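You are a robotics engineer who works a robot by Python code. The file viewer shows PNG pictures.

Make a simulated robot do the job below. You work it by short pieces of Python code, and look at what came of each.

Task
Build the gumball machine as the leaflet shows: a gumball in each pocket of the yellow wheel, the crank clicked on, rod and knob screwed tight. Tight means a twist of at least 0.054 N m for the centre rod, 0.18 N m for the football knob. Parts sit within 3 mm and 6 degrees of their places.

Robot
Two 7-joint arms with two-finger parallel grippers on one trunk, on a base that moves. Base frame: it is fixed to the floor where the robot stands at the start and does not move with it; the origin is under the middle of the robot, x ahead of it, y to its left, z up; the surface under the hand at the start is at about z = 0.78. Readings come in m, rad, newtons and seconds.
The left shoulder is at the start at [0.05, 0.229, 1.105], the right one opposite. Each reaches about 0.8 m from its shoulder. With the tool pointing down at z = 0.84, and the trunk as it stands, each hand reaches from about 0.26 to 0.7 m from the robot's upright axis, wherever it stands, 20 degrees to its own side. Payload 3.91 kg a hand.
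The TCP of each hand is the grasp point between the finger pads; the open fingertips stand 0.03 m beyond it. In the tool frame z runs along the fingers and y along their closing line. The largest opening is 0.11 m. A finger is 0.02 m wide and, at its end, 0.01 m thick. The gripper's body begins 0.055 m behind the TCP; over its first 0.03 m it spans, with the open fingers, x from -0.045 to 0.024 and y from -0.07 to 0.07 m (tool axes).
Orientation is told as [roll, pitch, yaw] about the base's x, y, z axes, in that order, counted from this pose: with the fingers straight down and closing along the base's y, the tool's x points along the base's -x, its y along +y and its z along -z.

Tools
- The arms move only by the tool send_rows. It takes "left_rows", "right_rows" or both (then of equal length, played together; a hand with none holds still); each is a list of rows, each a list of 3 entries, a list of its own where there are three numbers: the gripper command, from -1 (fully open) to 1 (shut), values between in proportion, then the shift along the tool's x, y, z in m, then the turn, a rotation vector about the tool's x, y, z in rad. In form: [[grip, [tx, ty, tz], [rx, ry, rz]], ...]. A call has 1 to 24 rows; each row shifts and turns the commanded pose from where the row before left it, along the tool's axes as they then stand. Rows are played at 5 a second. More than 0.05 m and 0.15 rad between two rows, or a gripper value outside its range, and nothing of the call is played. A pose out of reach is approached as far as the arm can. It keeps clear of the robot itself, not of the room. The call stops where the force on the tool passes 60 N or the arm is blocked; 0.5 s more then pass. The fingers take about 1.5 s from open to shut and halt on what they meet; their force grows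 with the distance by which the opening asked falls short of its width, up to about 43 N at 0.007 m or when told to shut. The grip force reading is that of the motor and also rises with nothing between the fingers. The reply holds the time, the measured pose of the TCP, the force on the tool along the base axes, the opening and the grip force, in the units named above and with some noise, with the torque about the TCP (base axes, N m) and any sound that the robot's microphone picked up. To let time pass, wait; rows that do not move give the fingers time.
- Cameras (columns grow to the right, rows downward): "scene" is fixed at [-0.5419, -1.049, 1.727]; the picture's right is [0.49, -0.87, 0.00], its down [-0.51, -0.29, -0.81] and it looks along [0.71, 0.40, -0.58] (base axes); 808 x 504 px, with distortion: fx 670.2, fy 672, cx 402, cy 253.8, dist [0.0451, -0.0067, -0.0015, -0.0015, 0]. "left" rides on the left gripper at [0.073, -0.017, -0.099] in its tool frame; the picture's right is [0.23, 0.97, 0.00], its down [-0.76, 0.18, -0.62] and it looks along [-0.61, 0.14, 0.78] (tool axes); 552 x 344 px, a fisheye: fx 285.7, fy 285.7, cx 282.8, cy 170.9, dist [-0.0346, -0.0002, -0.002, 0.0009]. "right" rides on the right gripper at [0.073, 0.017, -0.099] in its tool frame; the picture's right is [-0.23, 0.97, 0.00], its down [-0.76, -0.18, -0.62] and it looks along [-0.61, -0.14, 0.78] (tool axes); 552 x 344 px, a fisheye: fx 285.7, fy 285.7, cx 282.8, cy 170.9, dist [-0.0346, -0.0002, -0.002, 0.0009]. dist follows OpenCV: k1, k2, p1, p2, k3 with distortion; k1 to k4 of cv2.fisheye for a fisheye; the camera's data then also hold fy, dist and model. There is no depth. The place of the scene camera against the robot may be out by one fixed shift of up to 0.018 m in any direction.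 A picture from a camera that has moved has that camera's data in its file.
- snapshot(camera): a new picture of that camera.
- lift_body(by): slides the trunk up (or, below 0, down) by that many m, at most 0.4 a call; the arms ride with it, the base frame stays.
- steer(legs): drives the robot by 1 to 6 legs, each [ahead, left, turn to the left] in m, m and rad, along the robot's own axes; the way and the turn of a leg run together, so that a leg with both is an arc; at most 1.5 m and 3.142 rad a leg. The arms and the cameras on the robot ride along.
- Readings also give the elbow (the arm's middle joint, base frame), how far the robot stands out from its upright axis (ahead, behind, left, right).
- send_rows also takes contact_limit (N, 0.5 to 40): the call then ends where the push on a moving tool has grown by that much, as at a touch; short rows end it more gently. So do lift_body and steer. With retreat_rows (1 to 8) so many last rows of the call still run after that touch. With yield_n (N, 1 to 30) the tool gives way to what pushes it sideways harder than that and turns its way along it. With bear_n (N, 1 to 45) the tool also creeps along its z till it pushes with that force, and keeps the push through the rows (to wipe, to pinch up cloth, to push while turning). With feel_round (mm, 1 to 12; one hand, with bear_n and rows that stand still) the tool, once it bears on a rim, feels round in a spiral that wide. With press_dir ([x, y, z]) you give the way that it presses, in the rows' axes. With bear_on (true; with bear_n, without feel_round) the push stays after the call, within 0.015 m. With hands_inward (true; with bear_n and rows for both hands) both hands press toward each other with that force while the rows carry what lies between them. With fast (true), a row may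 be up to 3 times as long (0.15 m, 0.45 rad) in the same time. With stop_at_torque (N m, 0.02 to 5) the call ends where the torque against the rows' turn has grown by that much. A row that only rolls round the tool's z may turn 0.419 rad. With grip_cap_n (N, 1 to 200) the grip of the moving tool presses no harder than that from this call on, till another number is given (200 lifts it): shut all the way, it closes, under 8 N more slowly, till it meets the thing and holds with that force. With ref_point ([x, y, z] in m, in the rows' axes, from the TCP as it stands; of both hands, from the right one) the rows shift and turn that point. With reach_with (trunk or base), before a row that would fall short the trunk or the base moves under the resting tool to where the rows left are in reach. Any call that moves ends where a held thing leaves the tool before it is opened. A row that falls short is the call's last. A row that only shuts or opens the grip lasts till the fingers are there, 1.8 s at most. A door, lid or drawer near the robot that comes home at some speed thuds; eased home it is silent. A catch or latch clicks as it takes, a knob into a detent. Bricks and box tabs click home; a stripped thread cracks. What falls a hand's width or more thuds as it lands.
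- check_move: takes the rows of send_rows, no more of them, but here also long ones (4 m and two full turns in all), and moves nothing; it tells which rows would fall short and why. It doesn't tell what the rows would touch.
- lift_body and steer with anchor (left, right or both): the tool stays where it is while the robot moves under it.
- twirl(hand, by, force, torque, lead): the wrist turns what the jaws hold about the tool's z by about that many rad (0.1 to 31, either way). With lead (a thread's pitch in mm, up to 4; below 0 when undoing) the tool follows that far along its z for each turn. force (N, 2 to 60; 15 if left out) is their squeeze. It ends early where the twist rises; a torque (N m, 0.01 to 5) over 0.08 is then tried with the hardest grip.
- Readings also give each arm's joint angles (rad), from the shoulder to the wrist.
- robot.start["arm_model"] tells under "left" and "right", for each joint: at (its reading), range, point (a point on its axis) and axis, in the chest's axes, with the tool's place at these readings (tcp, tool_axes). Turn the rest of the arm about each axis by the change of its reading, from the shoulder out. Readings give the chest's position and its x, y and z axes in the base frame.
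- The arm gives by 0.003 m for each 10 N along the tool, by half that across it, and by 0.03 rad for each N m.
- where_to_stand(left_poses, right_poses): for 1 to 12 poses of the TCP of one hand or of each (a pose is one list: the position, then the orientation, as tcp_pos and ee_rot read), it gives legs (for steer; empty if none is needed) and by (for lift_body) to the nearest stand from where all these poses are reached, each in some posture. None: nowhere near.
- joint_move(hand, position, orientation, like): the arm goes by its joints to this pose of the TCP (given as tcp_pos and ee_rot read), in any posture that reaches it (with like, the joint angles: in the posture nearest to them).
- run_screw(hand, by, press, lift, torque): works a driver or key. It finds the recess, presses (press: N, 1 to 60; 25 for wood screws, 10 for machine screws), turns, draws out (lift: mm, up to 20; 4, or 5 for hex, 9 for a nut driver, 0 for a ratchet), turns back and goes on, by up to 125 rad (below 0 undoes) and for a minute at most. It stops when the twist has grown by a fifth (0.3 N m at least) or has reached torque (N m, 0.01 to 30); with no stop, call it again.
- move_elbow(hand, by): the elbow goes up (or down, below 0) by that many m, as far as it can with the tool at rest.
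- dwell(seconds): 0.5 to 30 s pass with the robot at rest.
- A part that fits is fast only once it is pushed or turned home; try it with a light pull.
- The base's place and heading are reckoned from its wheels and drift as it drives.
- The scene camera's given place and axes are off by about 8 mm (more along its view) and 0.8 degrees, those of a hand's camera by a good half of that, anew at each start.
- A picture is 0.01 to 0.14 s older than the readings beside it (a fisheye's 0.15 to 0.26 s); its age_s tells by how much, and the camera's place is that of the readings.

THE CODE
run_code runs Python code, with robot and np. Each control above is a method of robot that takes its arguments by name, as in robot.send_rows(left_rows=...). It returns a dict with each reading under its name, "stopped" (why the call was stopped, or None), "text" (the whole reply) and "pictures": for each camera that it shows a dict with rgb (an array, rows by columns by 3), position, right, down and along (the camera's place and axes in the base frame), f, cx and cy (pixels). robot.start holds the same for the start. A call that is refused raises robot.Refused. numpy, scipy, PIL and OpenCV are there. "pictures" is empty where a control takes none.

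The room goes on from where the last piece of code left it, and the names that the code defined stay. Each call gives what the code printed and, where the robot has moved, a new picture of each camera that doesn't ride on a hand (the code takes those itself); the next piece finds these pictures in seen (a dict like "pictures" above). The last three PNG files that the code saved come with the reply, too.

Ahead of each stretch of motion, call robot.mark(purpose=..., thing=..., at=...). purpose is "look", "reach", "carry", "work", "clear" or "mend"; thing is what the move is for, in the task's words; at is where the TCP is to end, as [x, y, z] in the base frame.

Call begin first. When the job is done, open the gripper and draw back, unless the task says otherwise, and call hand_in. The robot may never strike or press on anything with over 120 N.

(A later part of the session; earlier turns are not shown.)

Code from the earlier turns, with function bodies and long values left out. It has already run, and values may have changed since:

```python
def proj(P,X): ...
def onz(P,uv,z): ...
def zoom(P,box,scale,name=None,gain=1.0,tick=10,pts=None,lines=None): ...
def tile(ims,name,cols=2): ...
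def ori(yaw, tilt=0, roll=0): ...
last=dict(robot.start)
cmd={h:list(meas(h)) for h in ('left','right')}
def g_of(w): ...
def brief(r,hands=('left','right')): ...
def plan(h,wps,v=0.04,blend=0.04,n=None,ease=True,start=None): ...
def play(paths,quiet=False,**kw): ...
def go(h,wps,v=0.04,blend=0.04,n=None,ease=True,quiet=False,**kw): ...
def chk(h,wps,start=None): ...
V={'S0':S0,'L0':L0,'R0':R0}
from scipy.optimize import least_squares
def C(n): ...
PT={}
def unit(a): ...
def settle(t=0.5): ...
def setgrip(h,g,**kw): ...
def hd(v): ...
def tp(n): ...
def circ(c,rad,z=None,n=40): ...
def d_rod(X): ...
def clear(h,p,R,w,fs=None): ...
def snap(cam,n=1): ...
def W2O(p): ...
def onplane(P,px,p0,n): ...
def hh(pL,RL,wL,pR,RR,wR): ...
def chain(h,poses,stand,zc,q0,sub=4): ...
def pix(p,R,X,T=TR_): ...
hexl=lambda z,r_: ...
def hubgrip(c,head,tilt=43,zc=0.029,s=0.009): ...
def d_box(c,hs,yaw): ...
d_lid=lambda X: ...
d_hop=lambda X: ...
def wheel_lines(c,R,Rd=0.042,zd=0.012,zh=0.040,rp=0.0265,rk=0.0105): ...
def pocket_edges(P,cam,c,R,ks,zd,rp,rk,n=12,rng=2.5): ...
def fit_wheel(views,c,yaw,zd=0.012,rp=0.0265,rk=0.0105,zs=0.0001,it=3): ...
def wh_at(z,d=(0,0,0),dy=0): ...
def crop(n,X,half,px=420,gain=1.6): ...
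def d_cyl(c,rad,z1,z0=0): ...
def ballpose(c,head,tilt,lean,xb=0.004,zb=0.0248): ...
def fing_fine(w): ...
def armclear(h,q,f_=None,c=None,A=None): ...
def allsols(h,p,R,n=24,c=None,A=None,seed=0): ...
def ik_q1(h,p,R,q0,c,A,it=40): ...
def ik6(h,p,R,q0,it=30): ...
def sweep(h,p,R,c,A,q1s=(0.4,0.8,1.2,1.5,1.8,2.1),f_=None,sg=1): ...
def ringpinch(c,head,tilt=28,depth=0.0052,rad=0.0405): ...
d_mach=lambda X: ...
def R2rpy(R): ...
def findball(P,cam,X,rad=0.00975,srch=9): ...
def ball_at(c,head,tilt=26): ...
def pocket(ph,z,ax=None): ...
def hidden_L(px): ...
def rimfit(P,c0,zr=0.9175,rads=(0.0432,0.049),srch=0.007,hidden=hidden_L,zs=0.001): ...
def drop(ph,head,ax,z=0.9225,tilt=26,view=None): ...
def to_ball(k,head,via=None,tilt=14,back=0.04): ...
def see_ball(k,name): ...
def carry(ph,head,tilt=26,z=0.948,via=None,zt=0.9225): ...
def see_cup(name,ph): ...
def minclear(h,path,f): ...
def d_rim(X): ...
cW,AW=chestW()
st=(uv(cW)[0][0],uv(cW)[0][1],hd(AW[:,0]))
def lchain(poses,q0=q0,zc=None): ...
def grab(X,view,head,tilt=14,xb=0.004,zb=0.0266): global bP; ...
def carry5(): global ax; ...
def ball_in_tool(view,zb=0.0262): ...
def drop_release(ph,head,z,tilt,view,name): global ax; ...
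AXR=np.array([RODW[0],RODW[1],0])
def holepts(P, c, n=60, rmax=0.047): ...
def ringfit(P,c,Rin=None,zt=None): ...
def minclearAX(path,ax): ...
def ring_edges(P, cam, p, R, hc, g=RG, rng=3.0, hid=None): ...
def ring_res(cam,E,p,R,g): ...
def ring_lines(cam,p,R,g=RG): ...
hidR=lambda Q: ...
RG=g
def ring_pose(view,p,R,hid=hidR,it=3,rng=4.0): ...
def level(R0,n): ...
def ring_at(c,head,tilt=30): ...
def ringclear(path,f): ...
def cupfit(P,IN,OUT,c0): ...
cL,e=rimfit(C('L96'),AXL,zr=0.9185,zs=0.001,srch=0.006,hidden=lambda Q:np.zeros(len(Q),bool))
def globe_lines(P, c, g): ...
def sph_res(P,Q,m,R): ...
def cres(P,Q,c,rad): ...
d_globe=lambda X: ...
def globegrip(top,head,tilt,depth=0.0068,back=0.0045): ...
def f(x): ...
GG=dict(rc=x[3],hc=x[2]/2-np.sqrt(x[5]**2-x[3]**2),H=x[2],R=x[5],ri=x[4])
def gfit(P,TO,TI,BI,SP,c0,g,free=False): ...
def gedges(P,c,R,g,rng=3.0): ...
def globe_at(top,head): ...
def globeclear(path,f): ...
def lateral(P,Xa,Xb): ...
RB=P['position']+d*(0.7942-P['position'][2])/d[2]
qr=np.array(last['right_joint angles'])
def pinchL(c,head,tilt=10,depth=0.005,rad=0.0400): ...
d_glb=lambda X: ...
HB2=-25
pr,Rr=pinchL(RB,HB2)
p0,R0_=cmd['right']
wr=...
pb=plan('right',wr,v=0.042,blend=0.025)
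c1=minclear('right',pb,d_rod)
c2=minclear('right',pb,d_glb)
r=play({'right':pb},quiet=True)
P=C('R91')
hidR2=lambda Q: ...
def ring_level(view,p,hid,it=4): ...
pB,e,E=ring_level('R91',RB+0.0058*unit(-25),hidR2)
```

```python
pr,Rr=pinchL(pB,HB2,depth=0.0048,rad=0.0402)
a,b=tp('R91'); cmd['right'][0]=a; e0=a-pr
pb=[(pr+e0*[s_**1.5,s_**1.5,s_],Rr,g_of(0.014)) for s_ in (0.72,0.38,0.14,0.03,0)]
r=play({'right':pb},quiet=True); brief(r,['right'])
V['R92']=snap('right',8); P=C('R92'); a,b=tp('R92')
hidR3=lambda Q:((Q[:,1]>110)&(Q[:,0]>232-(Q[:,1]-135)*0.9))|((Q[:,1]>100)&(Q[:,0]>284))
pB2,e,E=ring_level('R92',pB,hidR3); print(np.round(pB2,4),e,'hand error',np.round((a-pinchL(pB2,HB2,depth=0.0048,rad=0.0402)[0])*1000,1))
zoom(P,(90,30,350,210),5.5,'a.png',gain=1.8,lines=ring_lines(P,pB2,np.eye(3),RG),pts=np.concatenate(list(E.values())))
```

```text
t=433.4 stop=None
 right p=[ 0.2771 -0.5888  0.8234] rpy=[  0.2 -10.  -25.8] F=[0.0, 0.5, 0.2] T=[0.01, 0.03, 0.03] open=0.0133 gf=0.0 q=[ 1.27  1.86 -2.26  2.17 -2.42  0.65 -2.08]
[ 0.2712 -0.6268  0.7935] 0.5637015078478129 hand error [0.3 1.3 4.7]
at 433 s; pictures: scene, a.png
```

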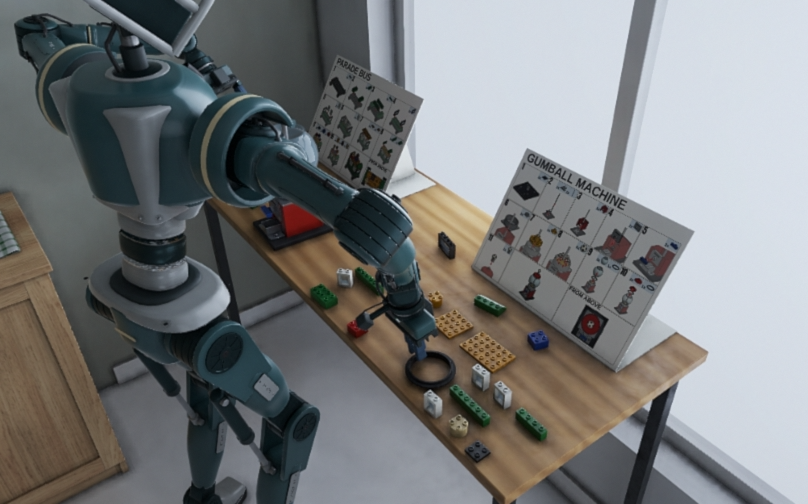

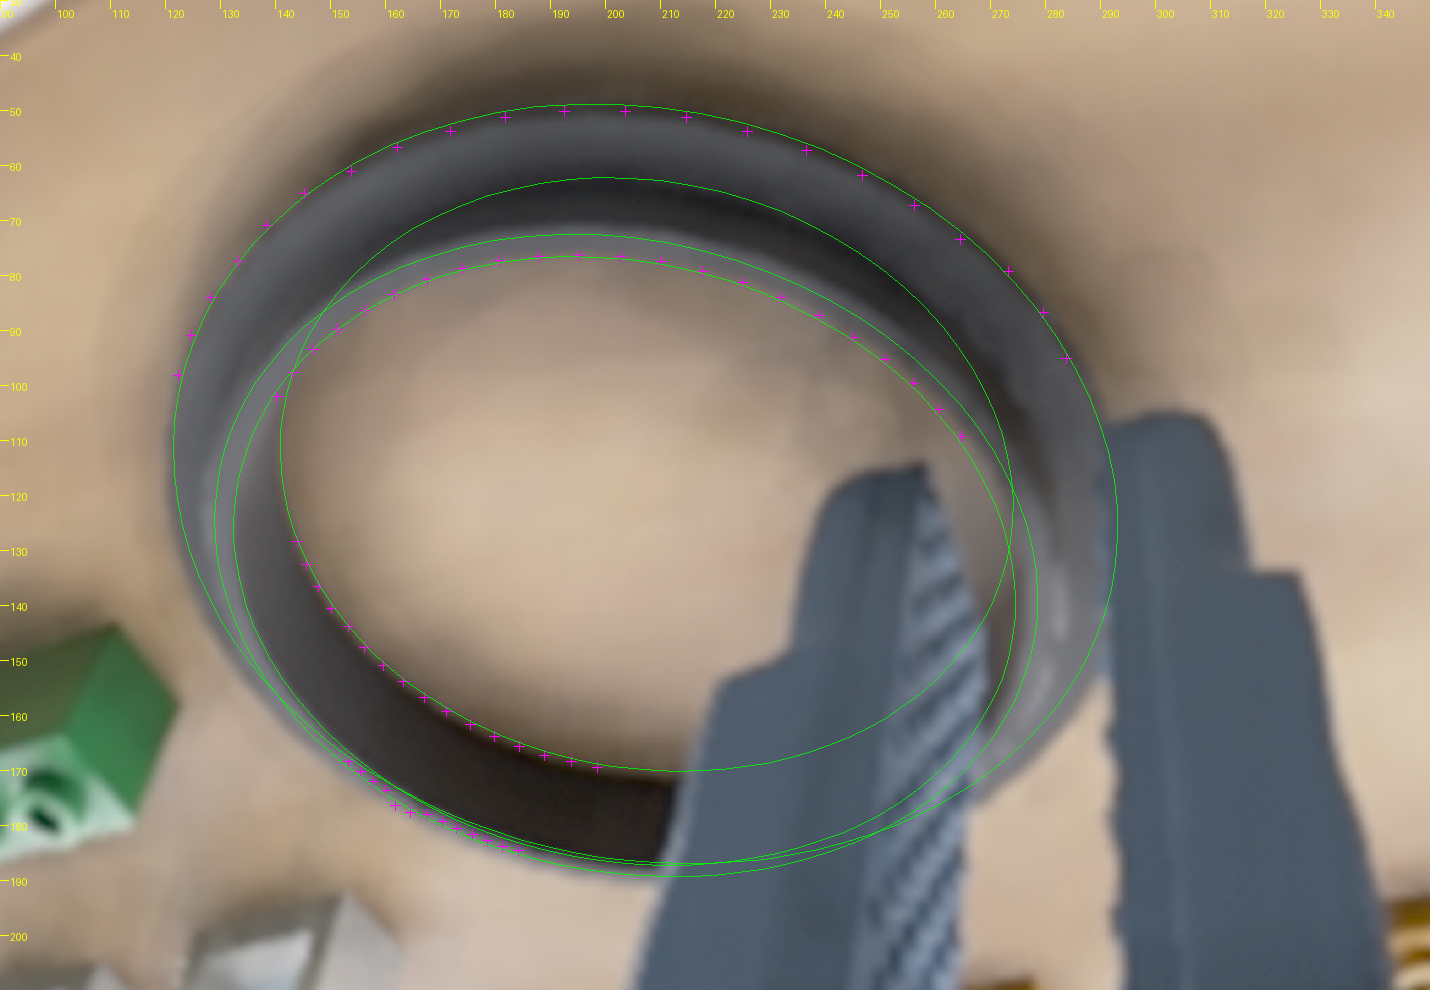

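```python
p0,R0_=cmd['right']
r=play({'right':[(p0+[0,-0.0004,-0.0026],R0_,g_of(0.011))]},quiet=True)
r=setgrip('right',1,grip_cap_n=200,quiet=True); brief(r,['right'])
V['R93']=snap('right',6)
if 0.0008<r['right_opening']<0.004 and abs(r['right_wrist_force'][2])<4:
    robot.mark(purpose='carry',thing='black ring',at=W2O(pinchL(AXR+[0,0,1.052],10)[0]))
    r=go('right',[(cmd['right'][0]+[0,0,0.04],None,1)],n=4,quiet=True); brief(r,['right'])
V['R94']=snap('right',8)
tile([zoom(C(k),(90,30,350,210),3.5,gain=1.8) for k in ('R93','R94')],'a.png')
```

```text
t=434.8 stop=None
 right p=[ 0.2774 -0.589   0.822 ] rpy=[  0.2 -10.  -26.2] F=[-0.2, 0.3, 0.1] T=[0.01, -0.05, -0.01] open=0.0034 gf=43.2 q=[ 1.28  1.86 -2.27  2.16 -2.42  0.65 -2.06]
t=435.9 stop=None
 right p=[ 0.2764 -0.5884  0.8613] rpy=[  0.2 -10.  -26.3] F=[-0.3, -0.7, 0.6] T=[0.02, 0.02, 0.0] open=0.0033 gf=43.4 q=[ 1.22  1.98 -2.1   2.26 -2.28  0.73 -2.21]
at 436 s; pictures: scene, a.png
```

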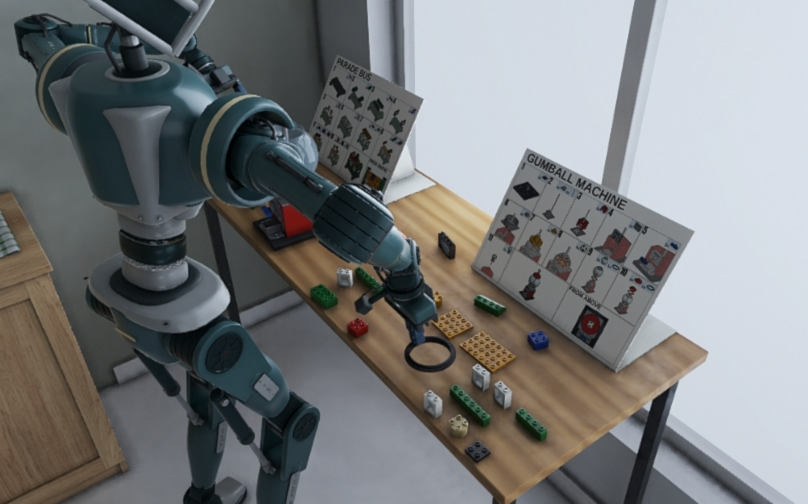

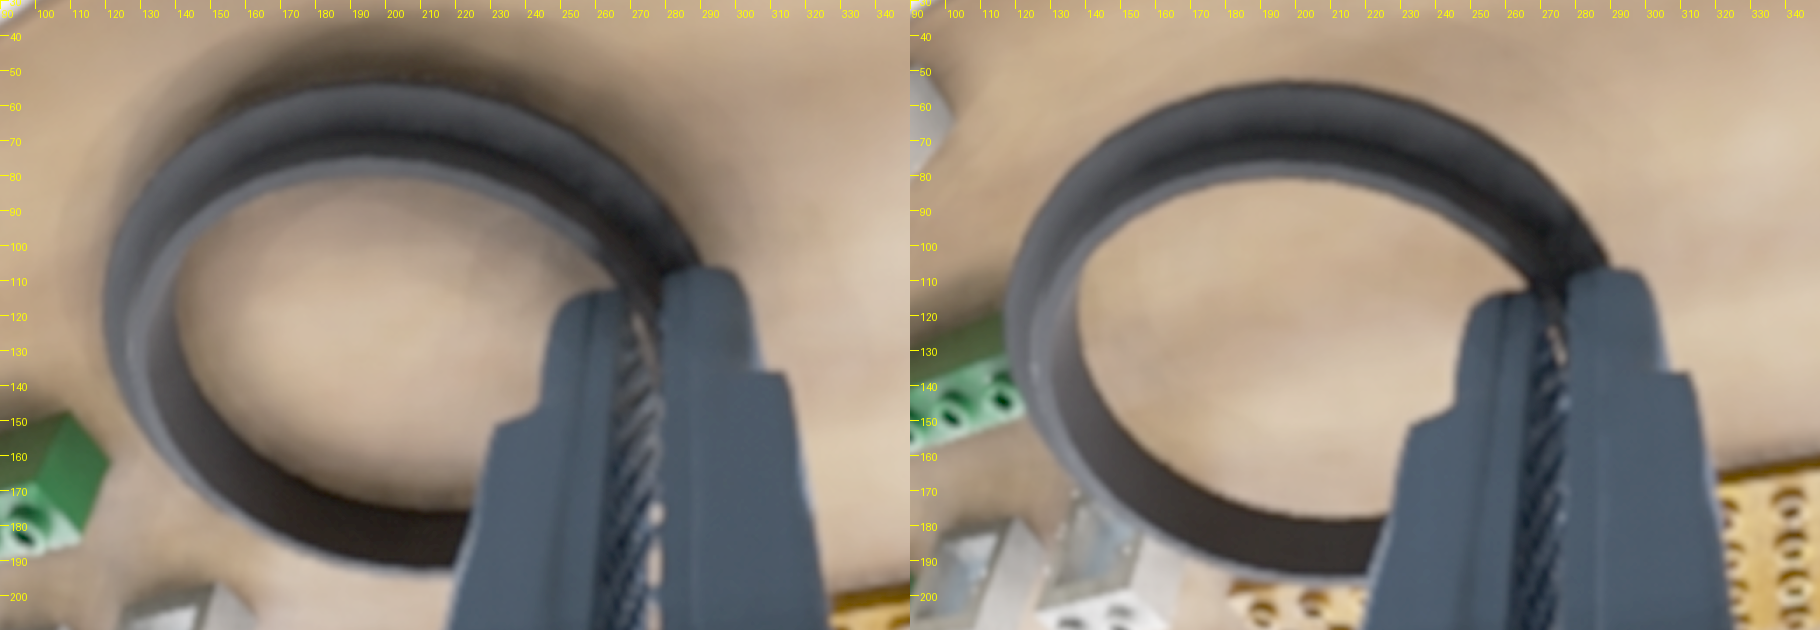

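```python
hidR4=lambda Q:((Q[:,1]>108)&(Q[:,0]>236-(Q[:,1]-135)*0.5))|((Q[:,1]>100)&(Q[:,0]>274))
a,b=tp('R94'); a2,b2=tp('R92'); p_=pB+[0,0,0]+(a-a2)+[0,0,0.0026]
p5,R5,e,E=ring_pose('R94',p_,np.eye(3),hid=hidR4,it=5,rng=3); rP=b.T@(p5-a); rN=b.T@R5[:,2]; print(np.round(rP*1000,1),np.round(R5[:,2],3),e)
P=C('R94'); zoom(P,(90,30,350,210),5.5,'a.png',gain=1.8,lines=ring_lines(P,p5,R5,RG),pts=np.concatenate(list(E.values())))
HP2=10
cmd['right'][0]=a
wr=[ring_at([0.385,-0.56,0.95],-15,10)+(1,),ring_at([0.525,-0.25,1.128],5,10)+(1,),ring_at(AXR+[0,0,1.137],HP2,10)+(1,)]
pb=plan('right',wr,v=0.04,blend=0.06); print(len(pb),ringclear(pb,d_rod),ringclear(pb,d_glb),minclear('right',pb,d_rod)[-6:],minclear('right',pb,d_glb)[-6:]); chk('right',wr+[ring_at(AXR+[0,0,1.052],HP2,10)])
```

```text
[ -0.4 -40.5  27.1] [0.024 0.049 0.999] 0.34
20 [543. 518. 494. 470. 442. 411. 377. 343. 308. 274. 240. 206. 172. 138. 102.  67.  35.  18.  30.  40.] [496. 466. 437. 409. 379. 346. 311. 277. 245. 213. 184. 158. 135. 116.  98.  81.  69.  66.  70.  73.] [100.  68.  40.  33.  36.  42.] [104.  91.  82.  79.  80.  83.]
every row is in reach
at 436 s; pictures: scene, a.png
```

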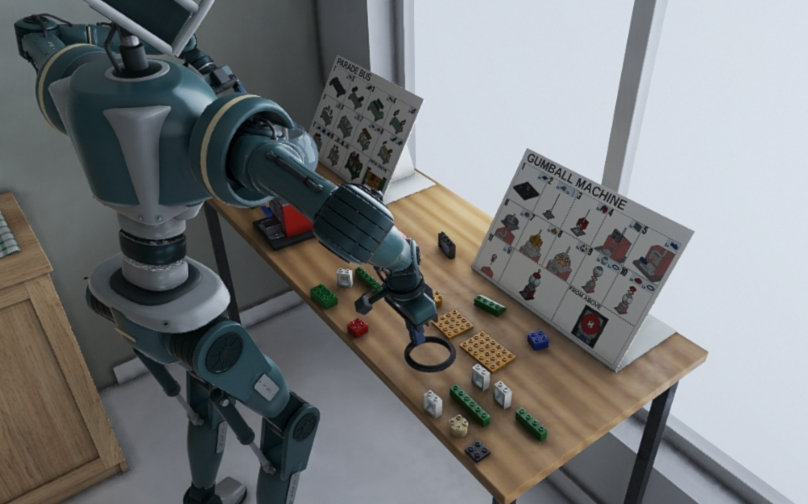

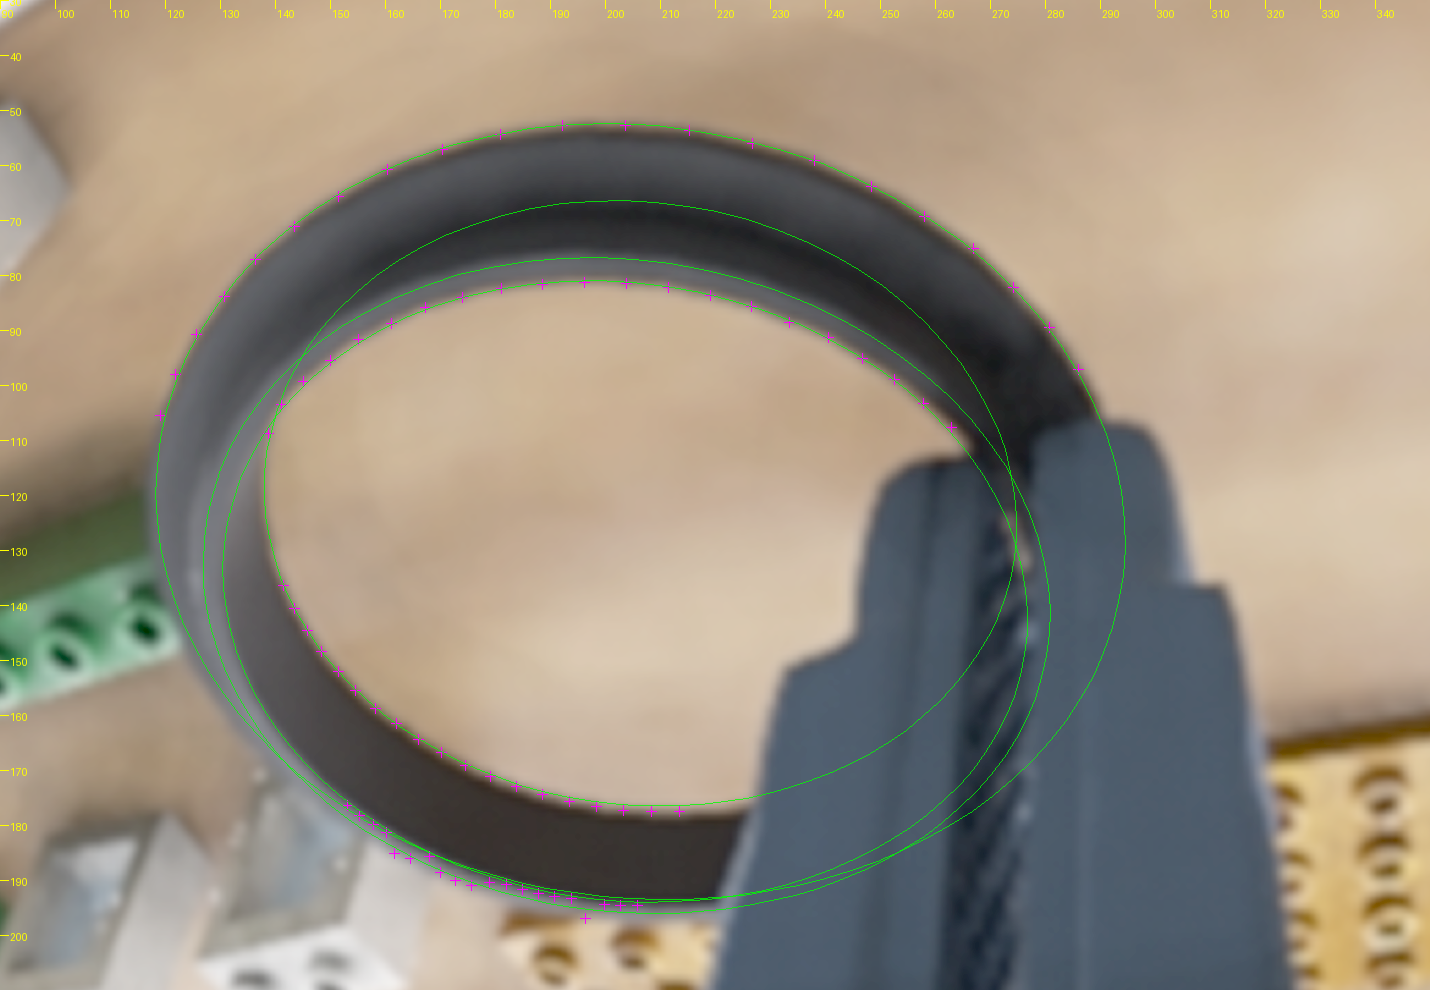

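```python
wr[1]=ring_at([0.525,-0.25,1.135],5,10)+(1,)
pb=plan('right',wr,v=0.04,blend=0.06); assert ringclear(pb,d_rod).min()>17
r=play({'right':pb},quiet=True)
V['R95']=snap('right',3); a,b=tp('R95'); e=a+b@rP-AXR; print(np.round(e,4)); assert np.linalg.norm(e[:2])<0.008
cmd['right'][0]=a
r=go('right',[ring_at(AXR+[-0.001,0.0005,1.070],HP2,10)+(1,)],v=0.028,quiet=True); settle(); brief(last,['right'])
V['R96']=snap('right',8); V['L106']=snap('left',8)
zoom(C('R96'),(90,10,350,230),5,'a.png',gain=1.5)
zoom(C('L106'),(160,150,310,245),9,'b.png',gain=0.8)
```

```text
[ 0.0025 -0.0009  1.1392]
t=442.0 stop=None
 right p=[ 0.5447 -0.0541  1.0997] rpy=[  3.5 -10.1   8.3] F=[0.9, 0.3, -1.3] T=[0.01, 0.01, 0.02] open=0.0030 gf=42.7 q=[ 1.69  0.01 -1.51  1.63 -1.61  1.53 -1.78]
at 442 s; pictures: scene, a.png, b.png
```

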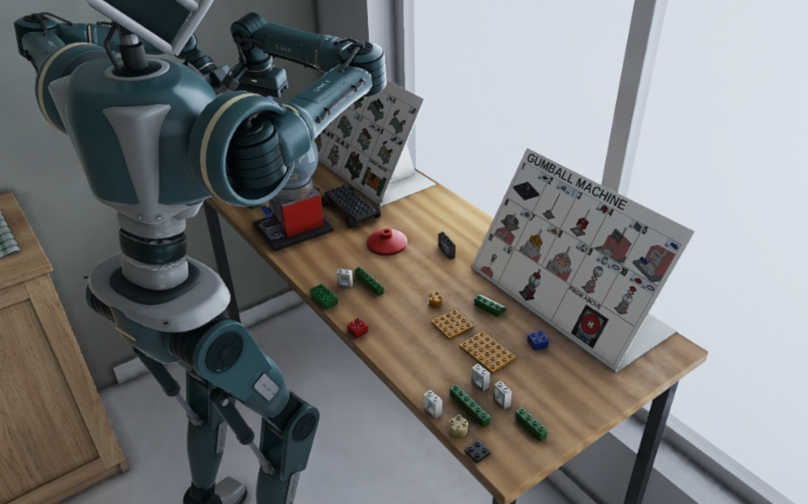

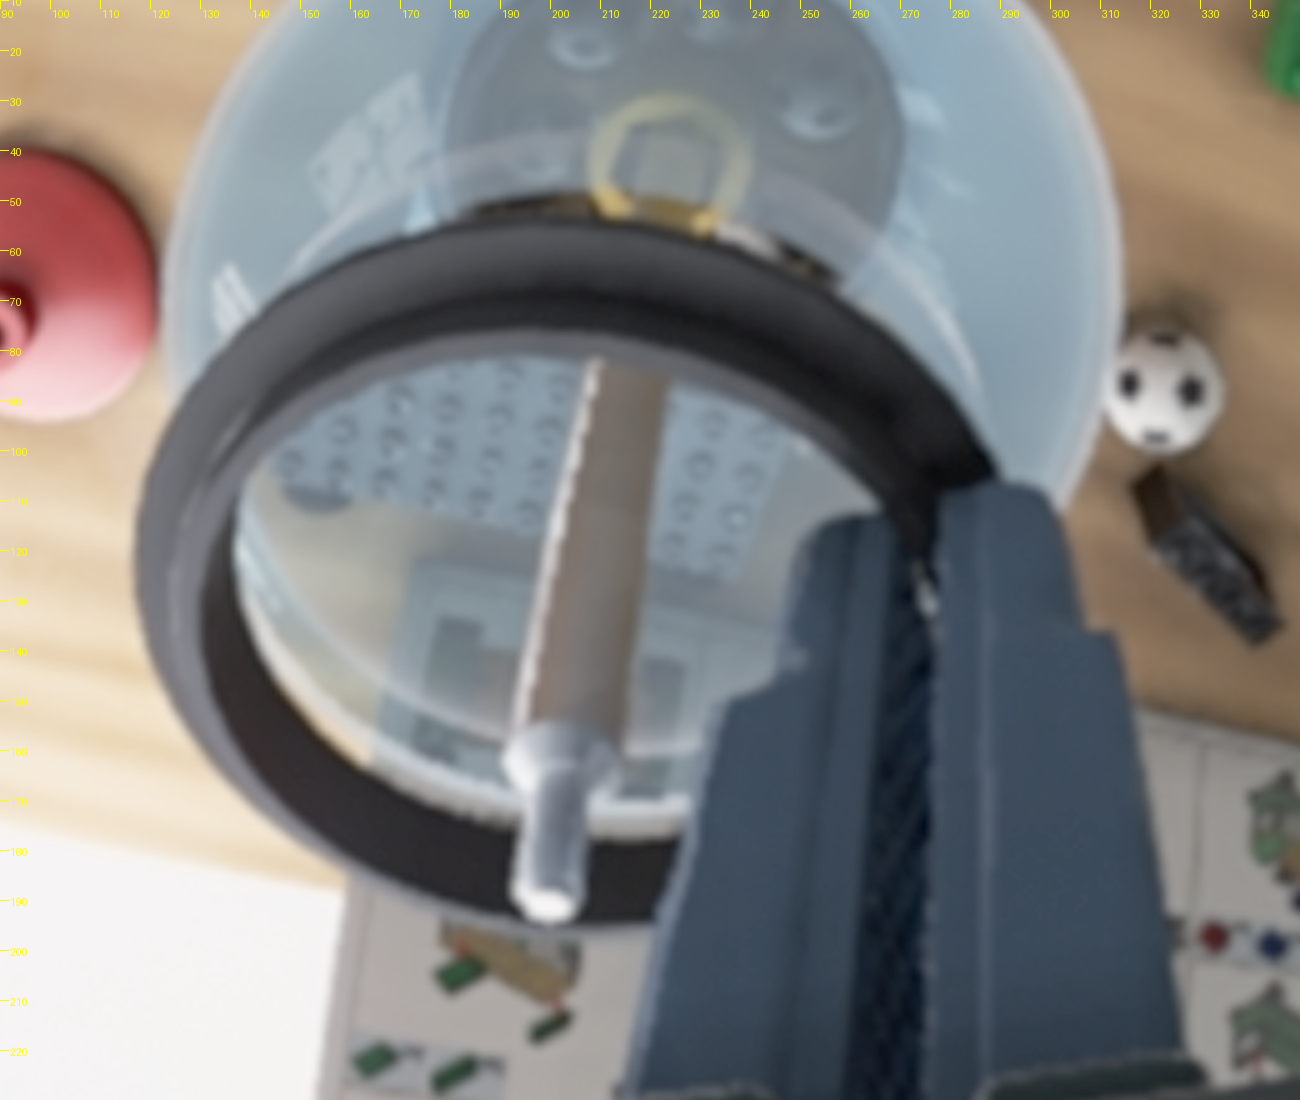

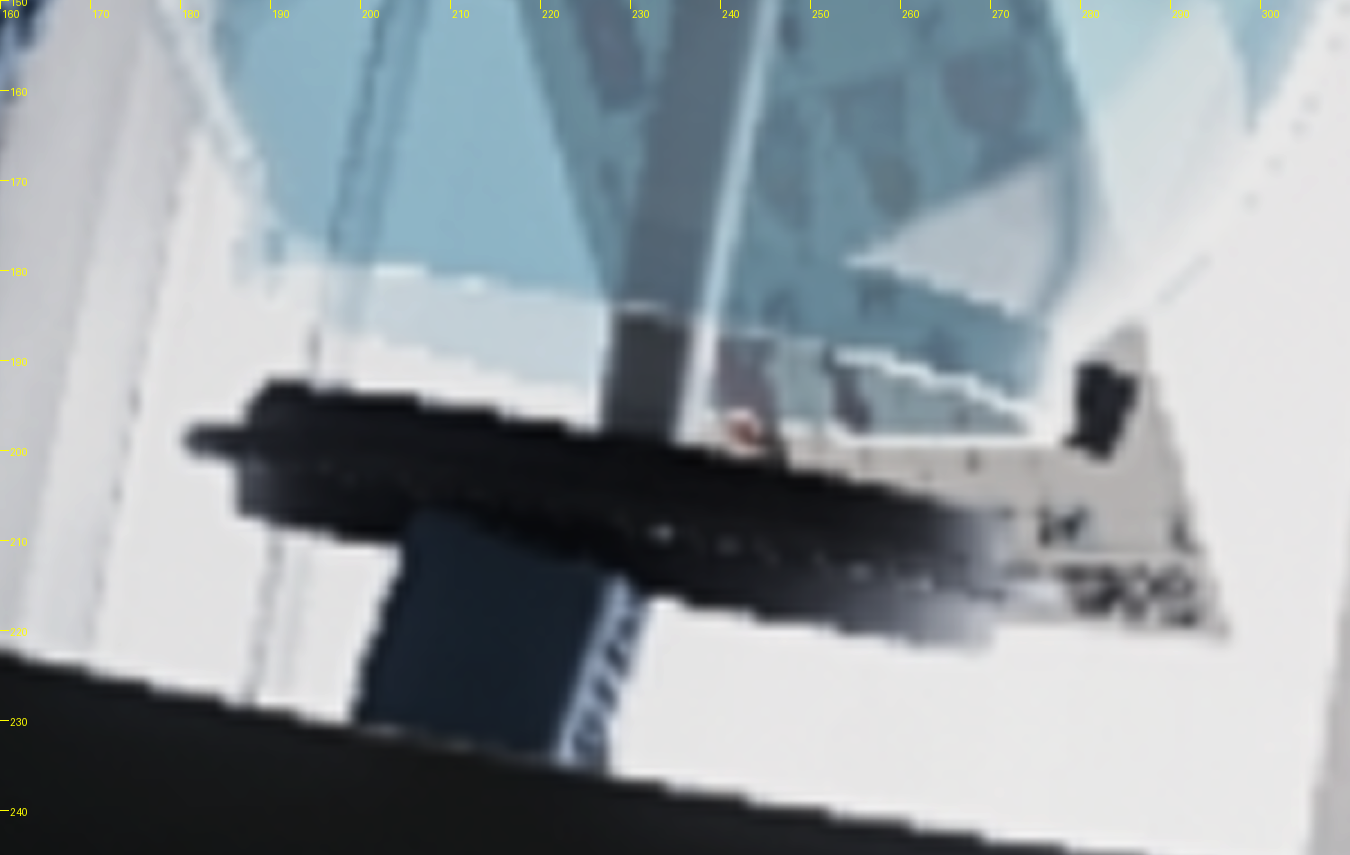

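```python
P=C('R96'); a,b=tp('R96')
def frameN(n): return level(np.eye(3),n).T
p5,R5,e,E=ring_pose('R96',a+b@rP,frameN(b@rN),hid=lambda Q:hidR4(Q)|((Q[:,1]>150)&(Q[:,0]>188)&(Q[:,0]<216)),it=4,rng=2.5); print('ring',np.round(p5,4),np.round(b.T@(p5-a)*1000,1),np.round(R5[:,2],3),e)
SP=[(122,70),(127,45),(145,12),(315,66),(310,40),(295,12),(309,97)]
TIg=[(182,52.5),(200,49.3),(220,50),(245,57),(257,63)]; TOg=[(166,163),(190,172.5),(215,175.5)]
ct,Rq,res=gfit(P,TOg,TIg,[],SP,AXR+[0,0,1.044],GG); print('globe top',np.round(ct,4),res,'ring - globe',np.round((p5-ct)*1000,1))
rod=onz(P,np.array([[202.3,161.5]]),ct[2]+0.038)[0]; print('rod shoulder',np.round(rod,4))
n2,o2=lateral(P,p5,ct); print(n2,o2*1000,lateral(P,p5,rod)[1]*1000)
zoom(P,(90,10,350,230),5,'a.png',gain=1.5,lines=ring_lines(P,p5,R5,RG)+globe_lines(P,ct-[0,0,GG['H']],GG)[3:]+[proj(P,circ(ct,GG['ri'],n=60))])
PL=C('L106'); f_=lambda px: onplane(PL,np.array(px,float),cL,np.array([0,1.,0]))
print(np.round((f_([(187.5,195),(273,208),(186.3,205),(270.5,219),(186.3,180),(279.5,195),(226.8,198),(238.3,198),(227.8,187.5),(239.6,187.5),(181,198.5)])-cL)*1000,1))
```

```text
ring [ 0.5535 -0.0866  1.0702] [ -0.3 -40.8  27.4] [0.015 0.022 1.   ] 0.38
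globe top [ 0.5539 -0.0857  1.0472] [-0.2 -0.3 -0.6  0.1  0.1 -0.1 -0.8 -1.7 -0.3 -0.4  0.3  0.2 -0.5 -0.6 -1.1 -0.2 -0.2] ring - globe [-0.4 -0.9 23. ]
rod shoulder [ 0.5493 -0.0832  1.0852]
[ 0.3504  0.9366 -0.    ] -0.9594941856749274 -1.6142748048067141
[[-44.1   0.  141.4]
 [ 42.9   0.  138.5]
 [-43.4   0.  151.5]
 [ 42.2   0.  149.8]
 [-48.4   0.  126.9]
 [ 47.4   0.  124.3]
 [ -4.4   0.  136.8]
 [  6.9   0.  134.7]
 [ -5.3   0.  126.3]
 [  6.4   0.  124.1]
 [-50.    0.  146.2]]
at 442 s; pictures: a.png
```

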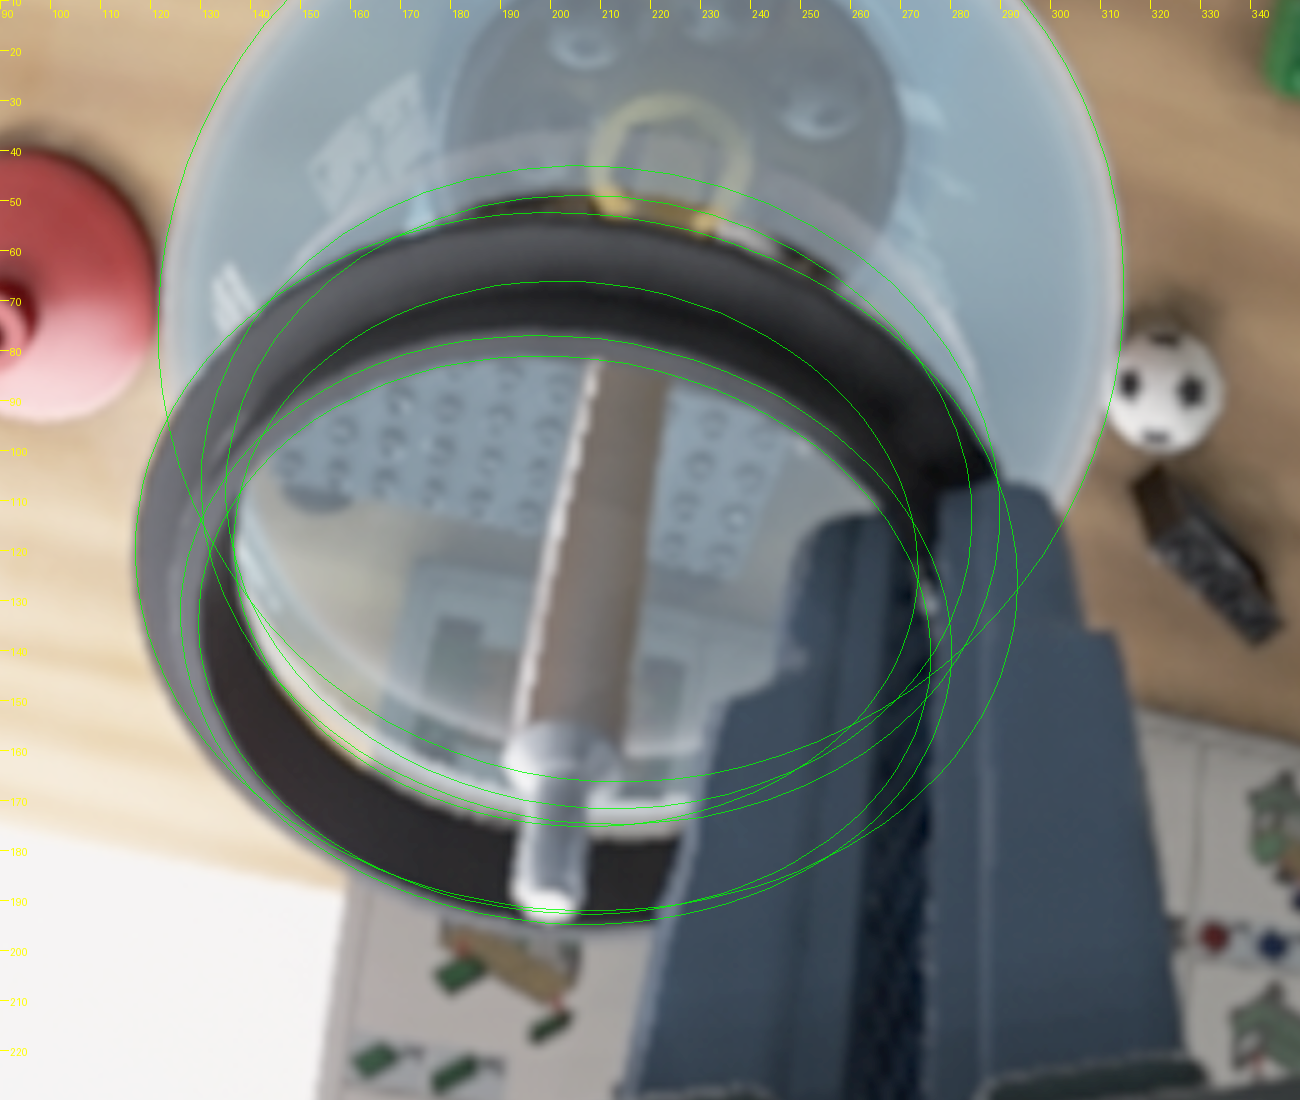

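```python
p0,R0_=cmd['right']; dxy=np.array([0.0005,0.0009,0])
path=[(p0+dxy*min(1,k/2)+[0,0,-d],R0_,1) for k,d in zip(range(1,9),(0.003,0.006,0.009,0.012,0.0145,0.0165,0.018,0.0195))]
r=play({'right':path},contact_limit=3)
V['R97']=snap('right',8); V['L107']=snap('left',8); print(np.round((tp('R97')[0]-tp('R96')[0])*1000,1))
zoom(C('R97'),(90,10,350,230),5,'a.png',gain=1.5)
zoom(C('L107'),(160,150,310,245),9,'b.png',gain=0.8)
```

```text
> right joints allow a turn about the tool's z of: [4.887, -1.222]
  > stops so far: 1
  > stopped in row 8 (right hand): the force on the tool changed by as much as was asked; the commanded pose now lies on the row's line, as far along as the tool got
t=444.2 stop=stopped in row 8 (right hand): the force on the tool changed by as much as was asked; the commanded pose now lies on the row's line, as far along as the tool got
 right p=[ 0.5459 -0.0551  1.0822] rpy=[  3.5 -10.1   8.3] F=[-0.6, 0.1, 1.1] T=[0.02, 0.0, -0.02] open=0.0030 gf=43.3 q=[ 1.66  0.01 -1.54  1.63 -1.64  1.5  -1.77]
  err right [0. 0. 0.] [0. 0. 0.]
[  0.5   0.9 -16.9]
at 444 s; pictures: scene, a.png, b.png
```

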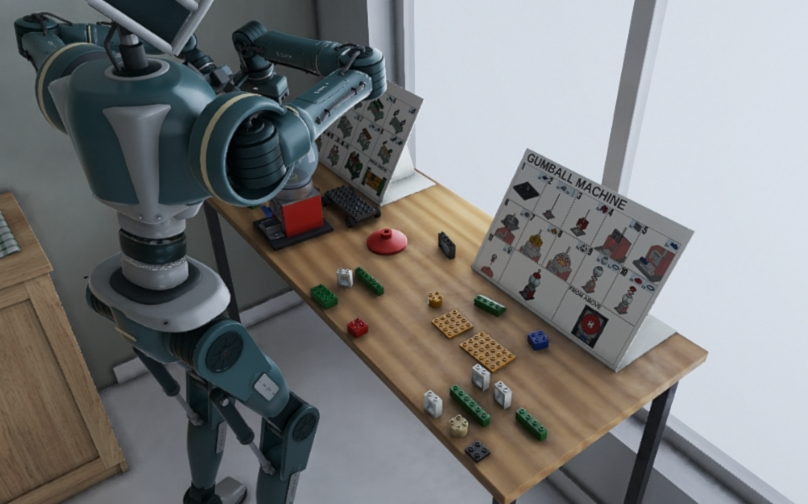

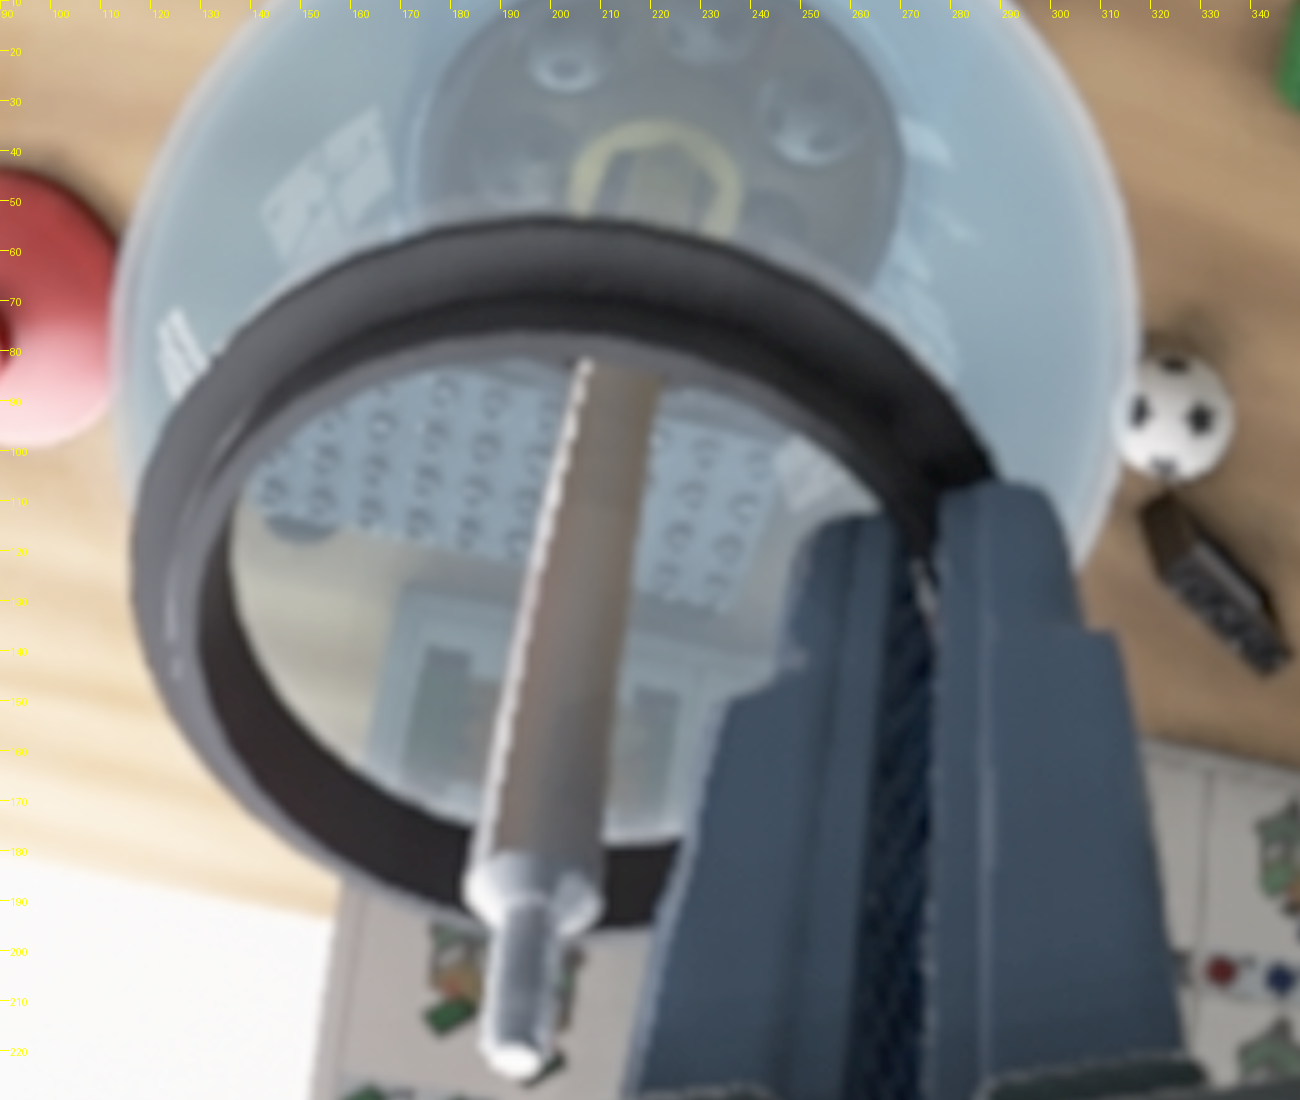

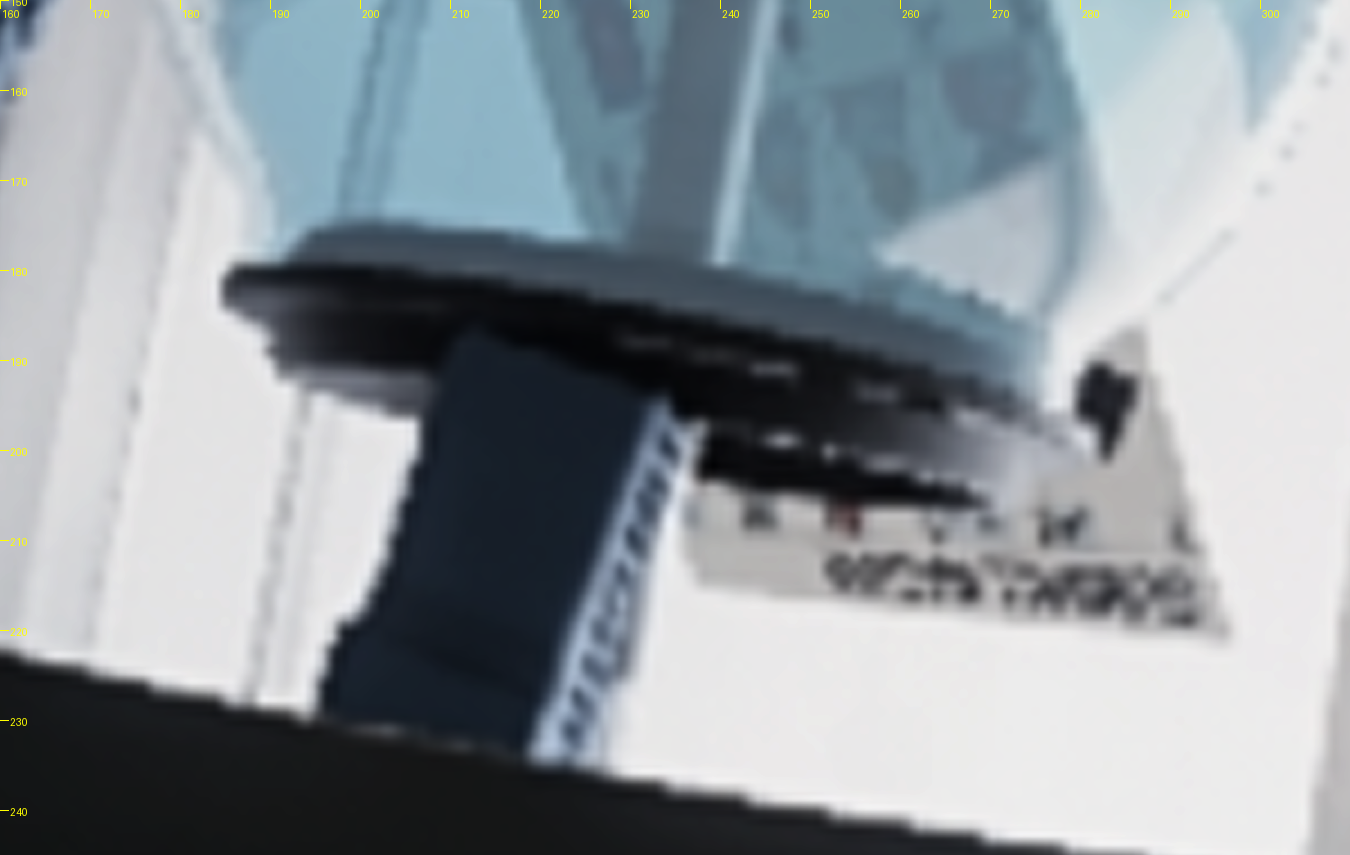

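```python
robot.mark(purpose='clear',thing='black ring',at=W2O(cmd['right'][0]))
r=setgrip('right',g_of(0.014),quiet=True); brief(r,['right'])
V['R98']=snap('right',8); V['L108']=snap('left',8)
tile([zoom(C('R98'),(90,10,350,230),3,gain=1.5),zoom(C('L108'),(160,150,310,245),6,gain=0.8)],'b.png')
LID=PT['lid'].copy(); out=[]
for k in V:
    if k[0] in 'LR' and k[1:].isdigit():
        P=C(k); d=LID-P['position']; 
        if d@P['along']/np.linalg.norm(d)>0.5:
            q=proj(P,LID[None])[0]
            if 60<q[0]<490 and 40<q[1]<215 and np.linalg.norm(d)<0.33: out.append((k,np.round(q).tolist(),round(float(np.linalg.norm(d)),3),round(np.degrees(np.arcsin(-d[2]/np.linalg.norm(d))))))
print(out)
ims=[]
for k in ('R71','R72','R73','L82'):
    P=C(k); q=proj(P,(LID-[0,0,0.02])[None])[0]; s=0.066*P['f']/np.linalg.norm(LID-P['position'])
    ims.append(zoom(P,(q[0]-s,q[1]-s*0.8,q[0]+s,q[1]+s*0.8),440/s,gain=1.2))
tile(ims,'a.png')
```

```text
t=444.7 stop=None
 right p=[ 0.5459 -0.0551  1.0822] rpy=[  3.5 -10.1   8.3] F=[0.3, 0.3, -0.7] T=[0.01, -0.01, -0.01] open=0.0142 gf=0.0 q=[ 1.66  0.01 -1.54  1.63 -1.64  1.5  -1.77]
[('R68', [154.0, 129.0], 0.273, 32), ('R69', [152.0, 129.0], 0.273, 32), ('R70', [152.0, 130.0], 0.273, 32), ('R71', [152.0, 130.0], 0.273, 32), ('R72', [104.0, 159.0], 0.212, 23), ('R73', [78.0, 203.0], 0.193, 14), ('R74', [78.0, 203.0], 0.193, 14), ('R75', [87.0, 151.0], 0.205, 24)]
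at 445 s; pictures: scene, b.png, a.png
```

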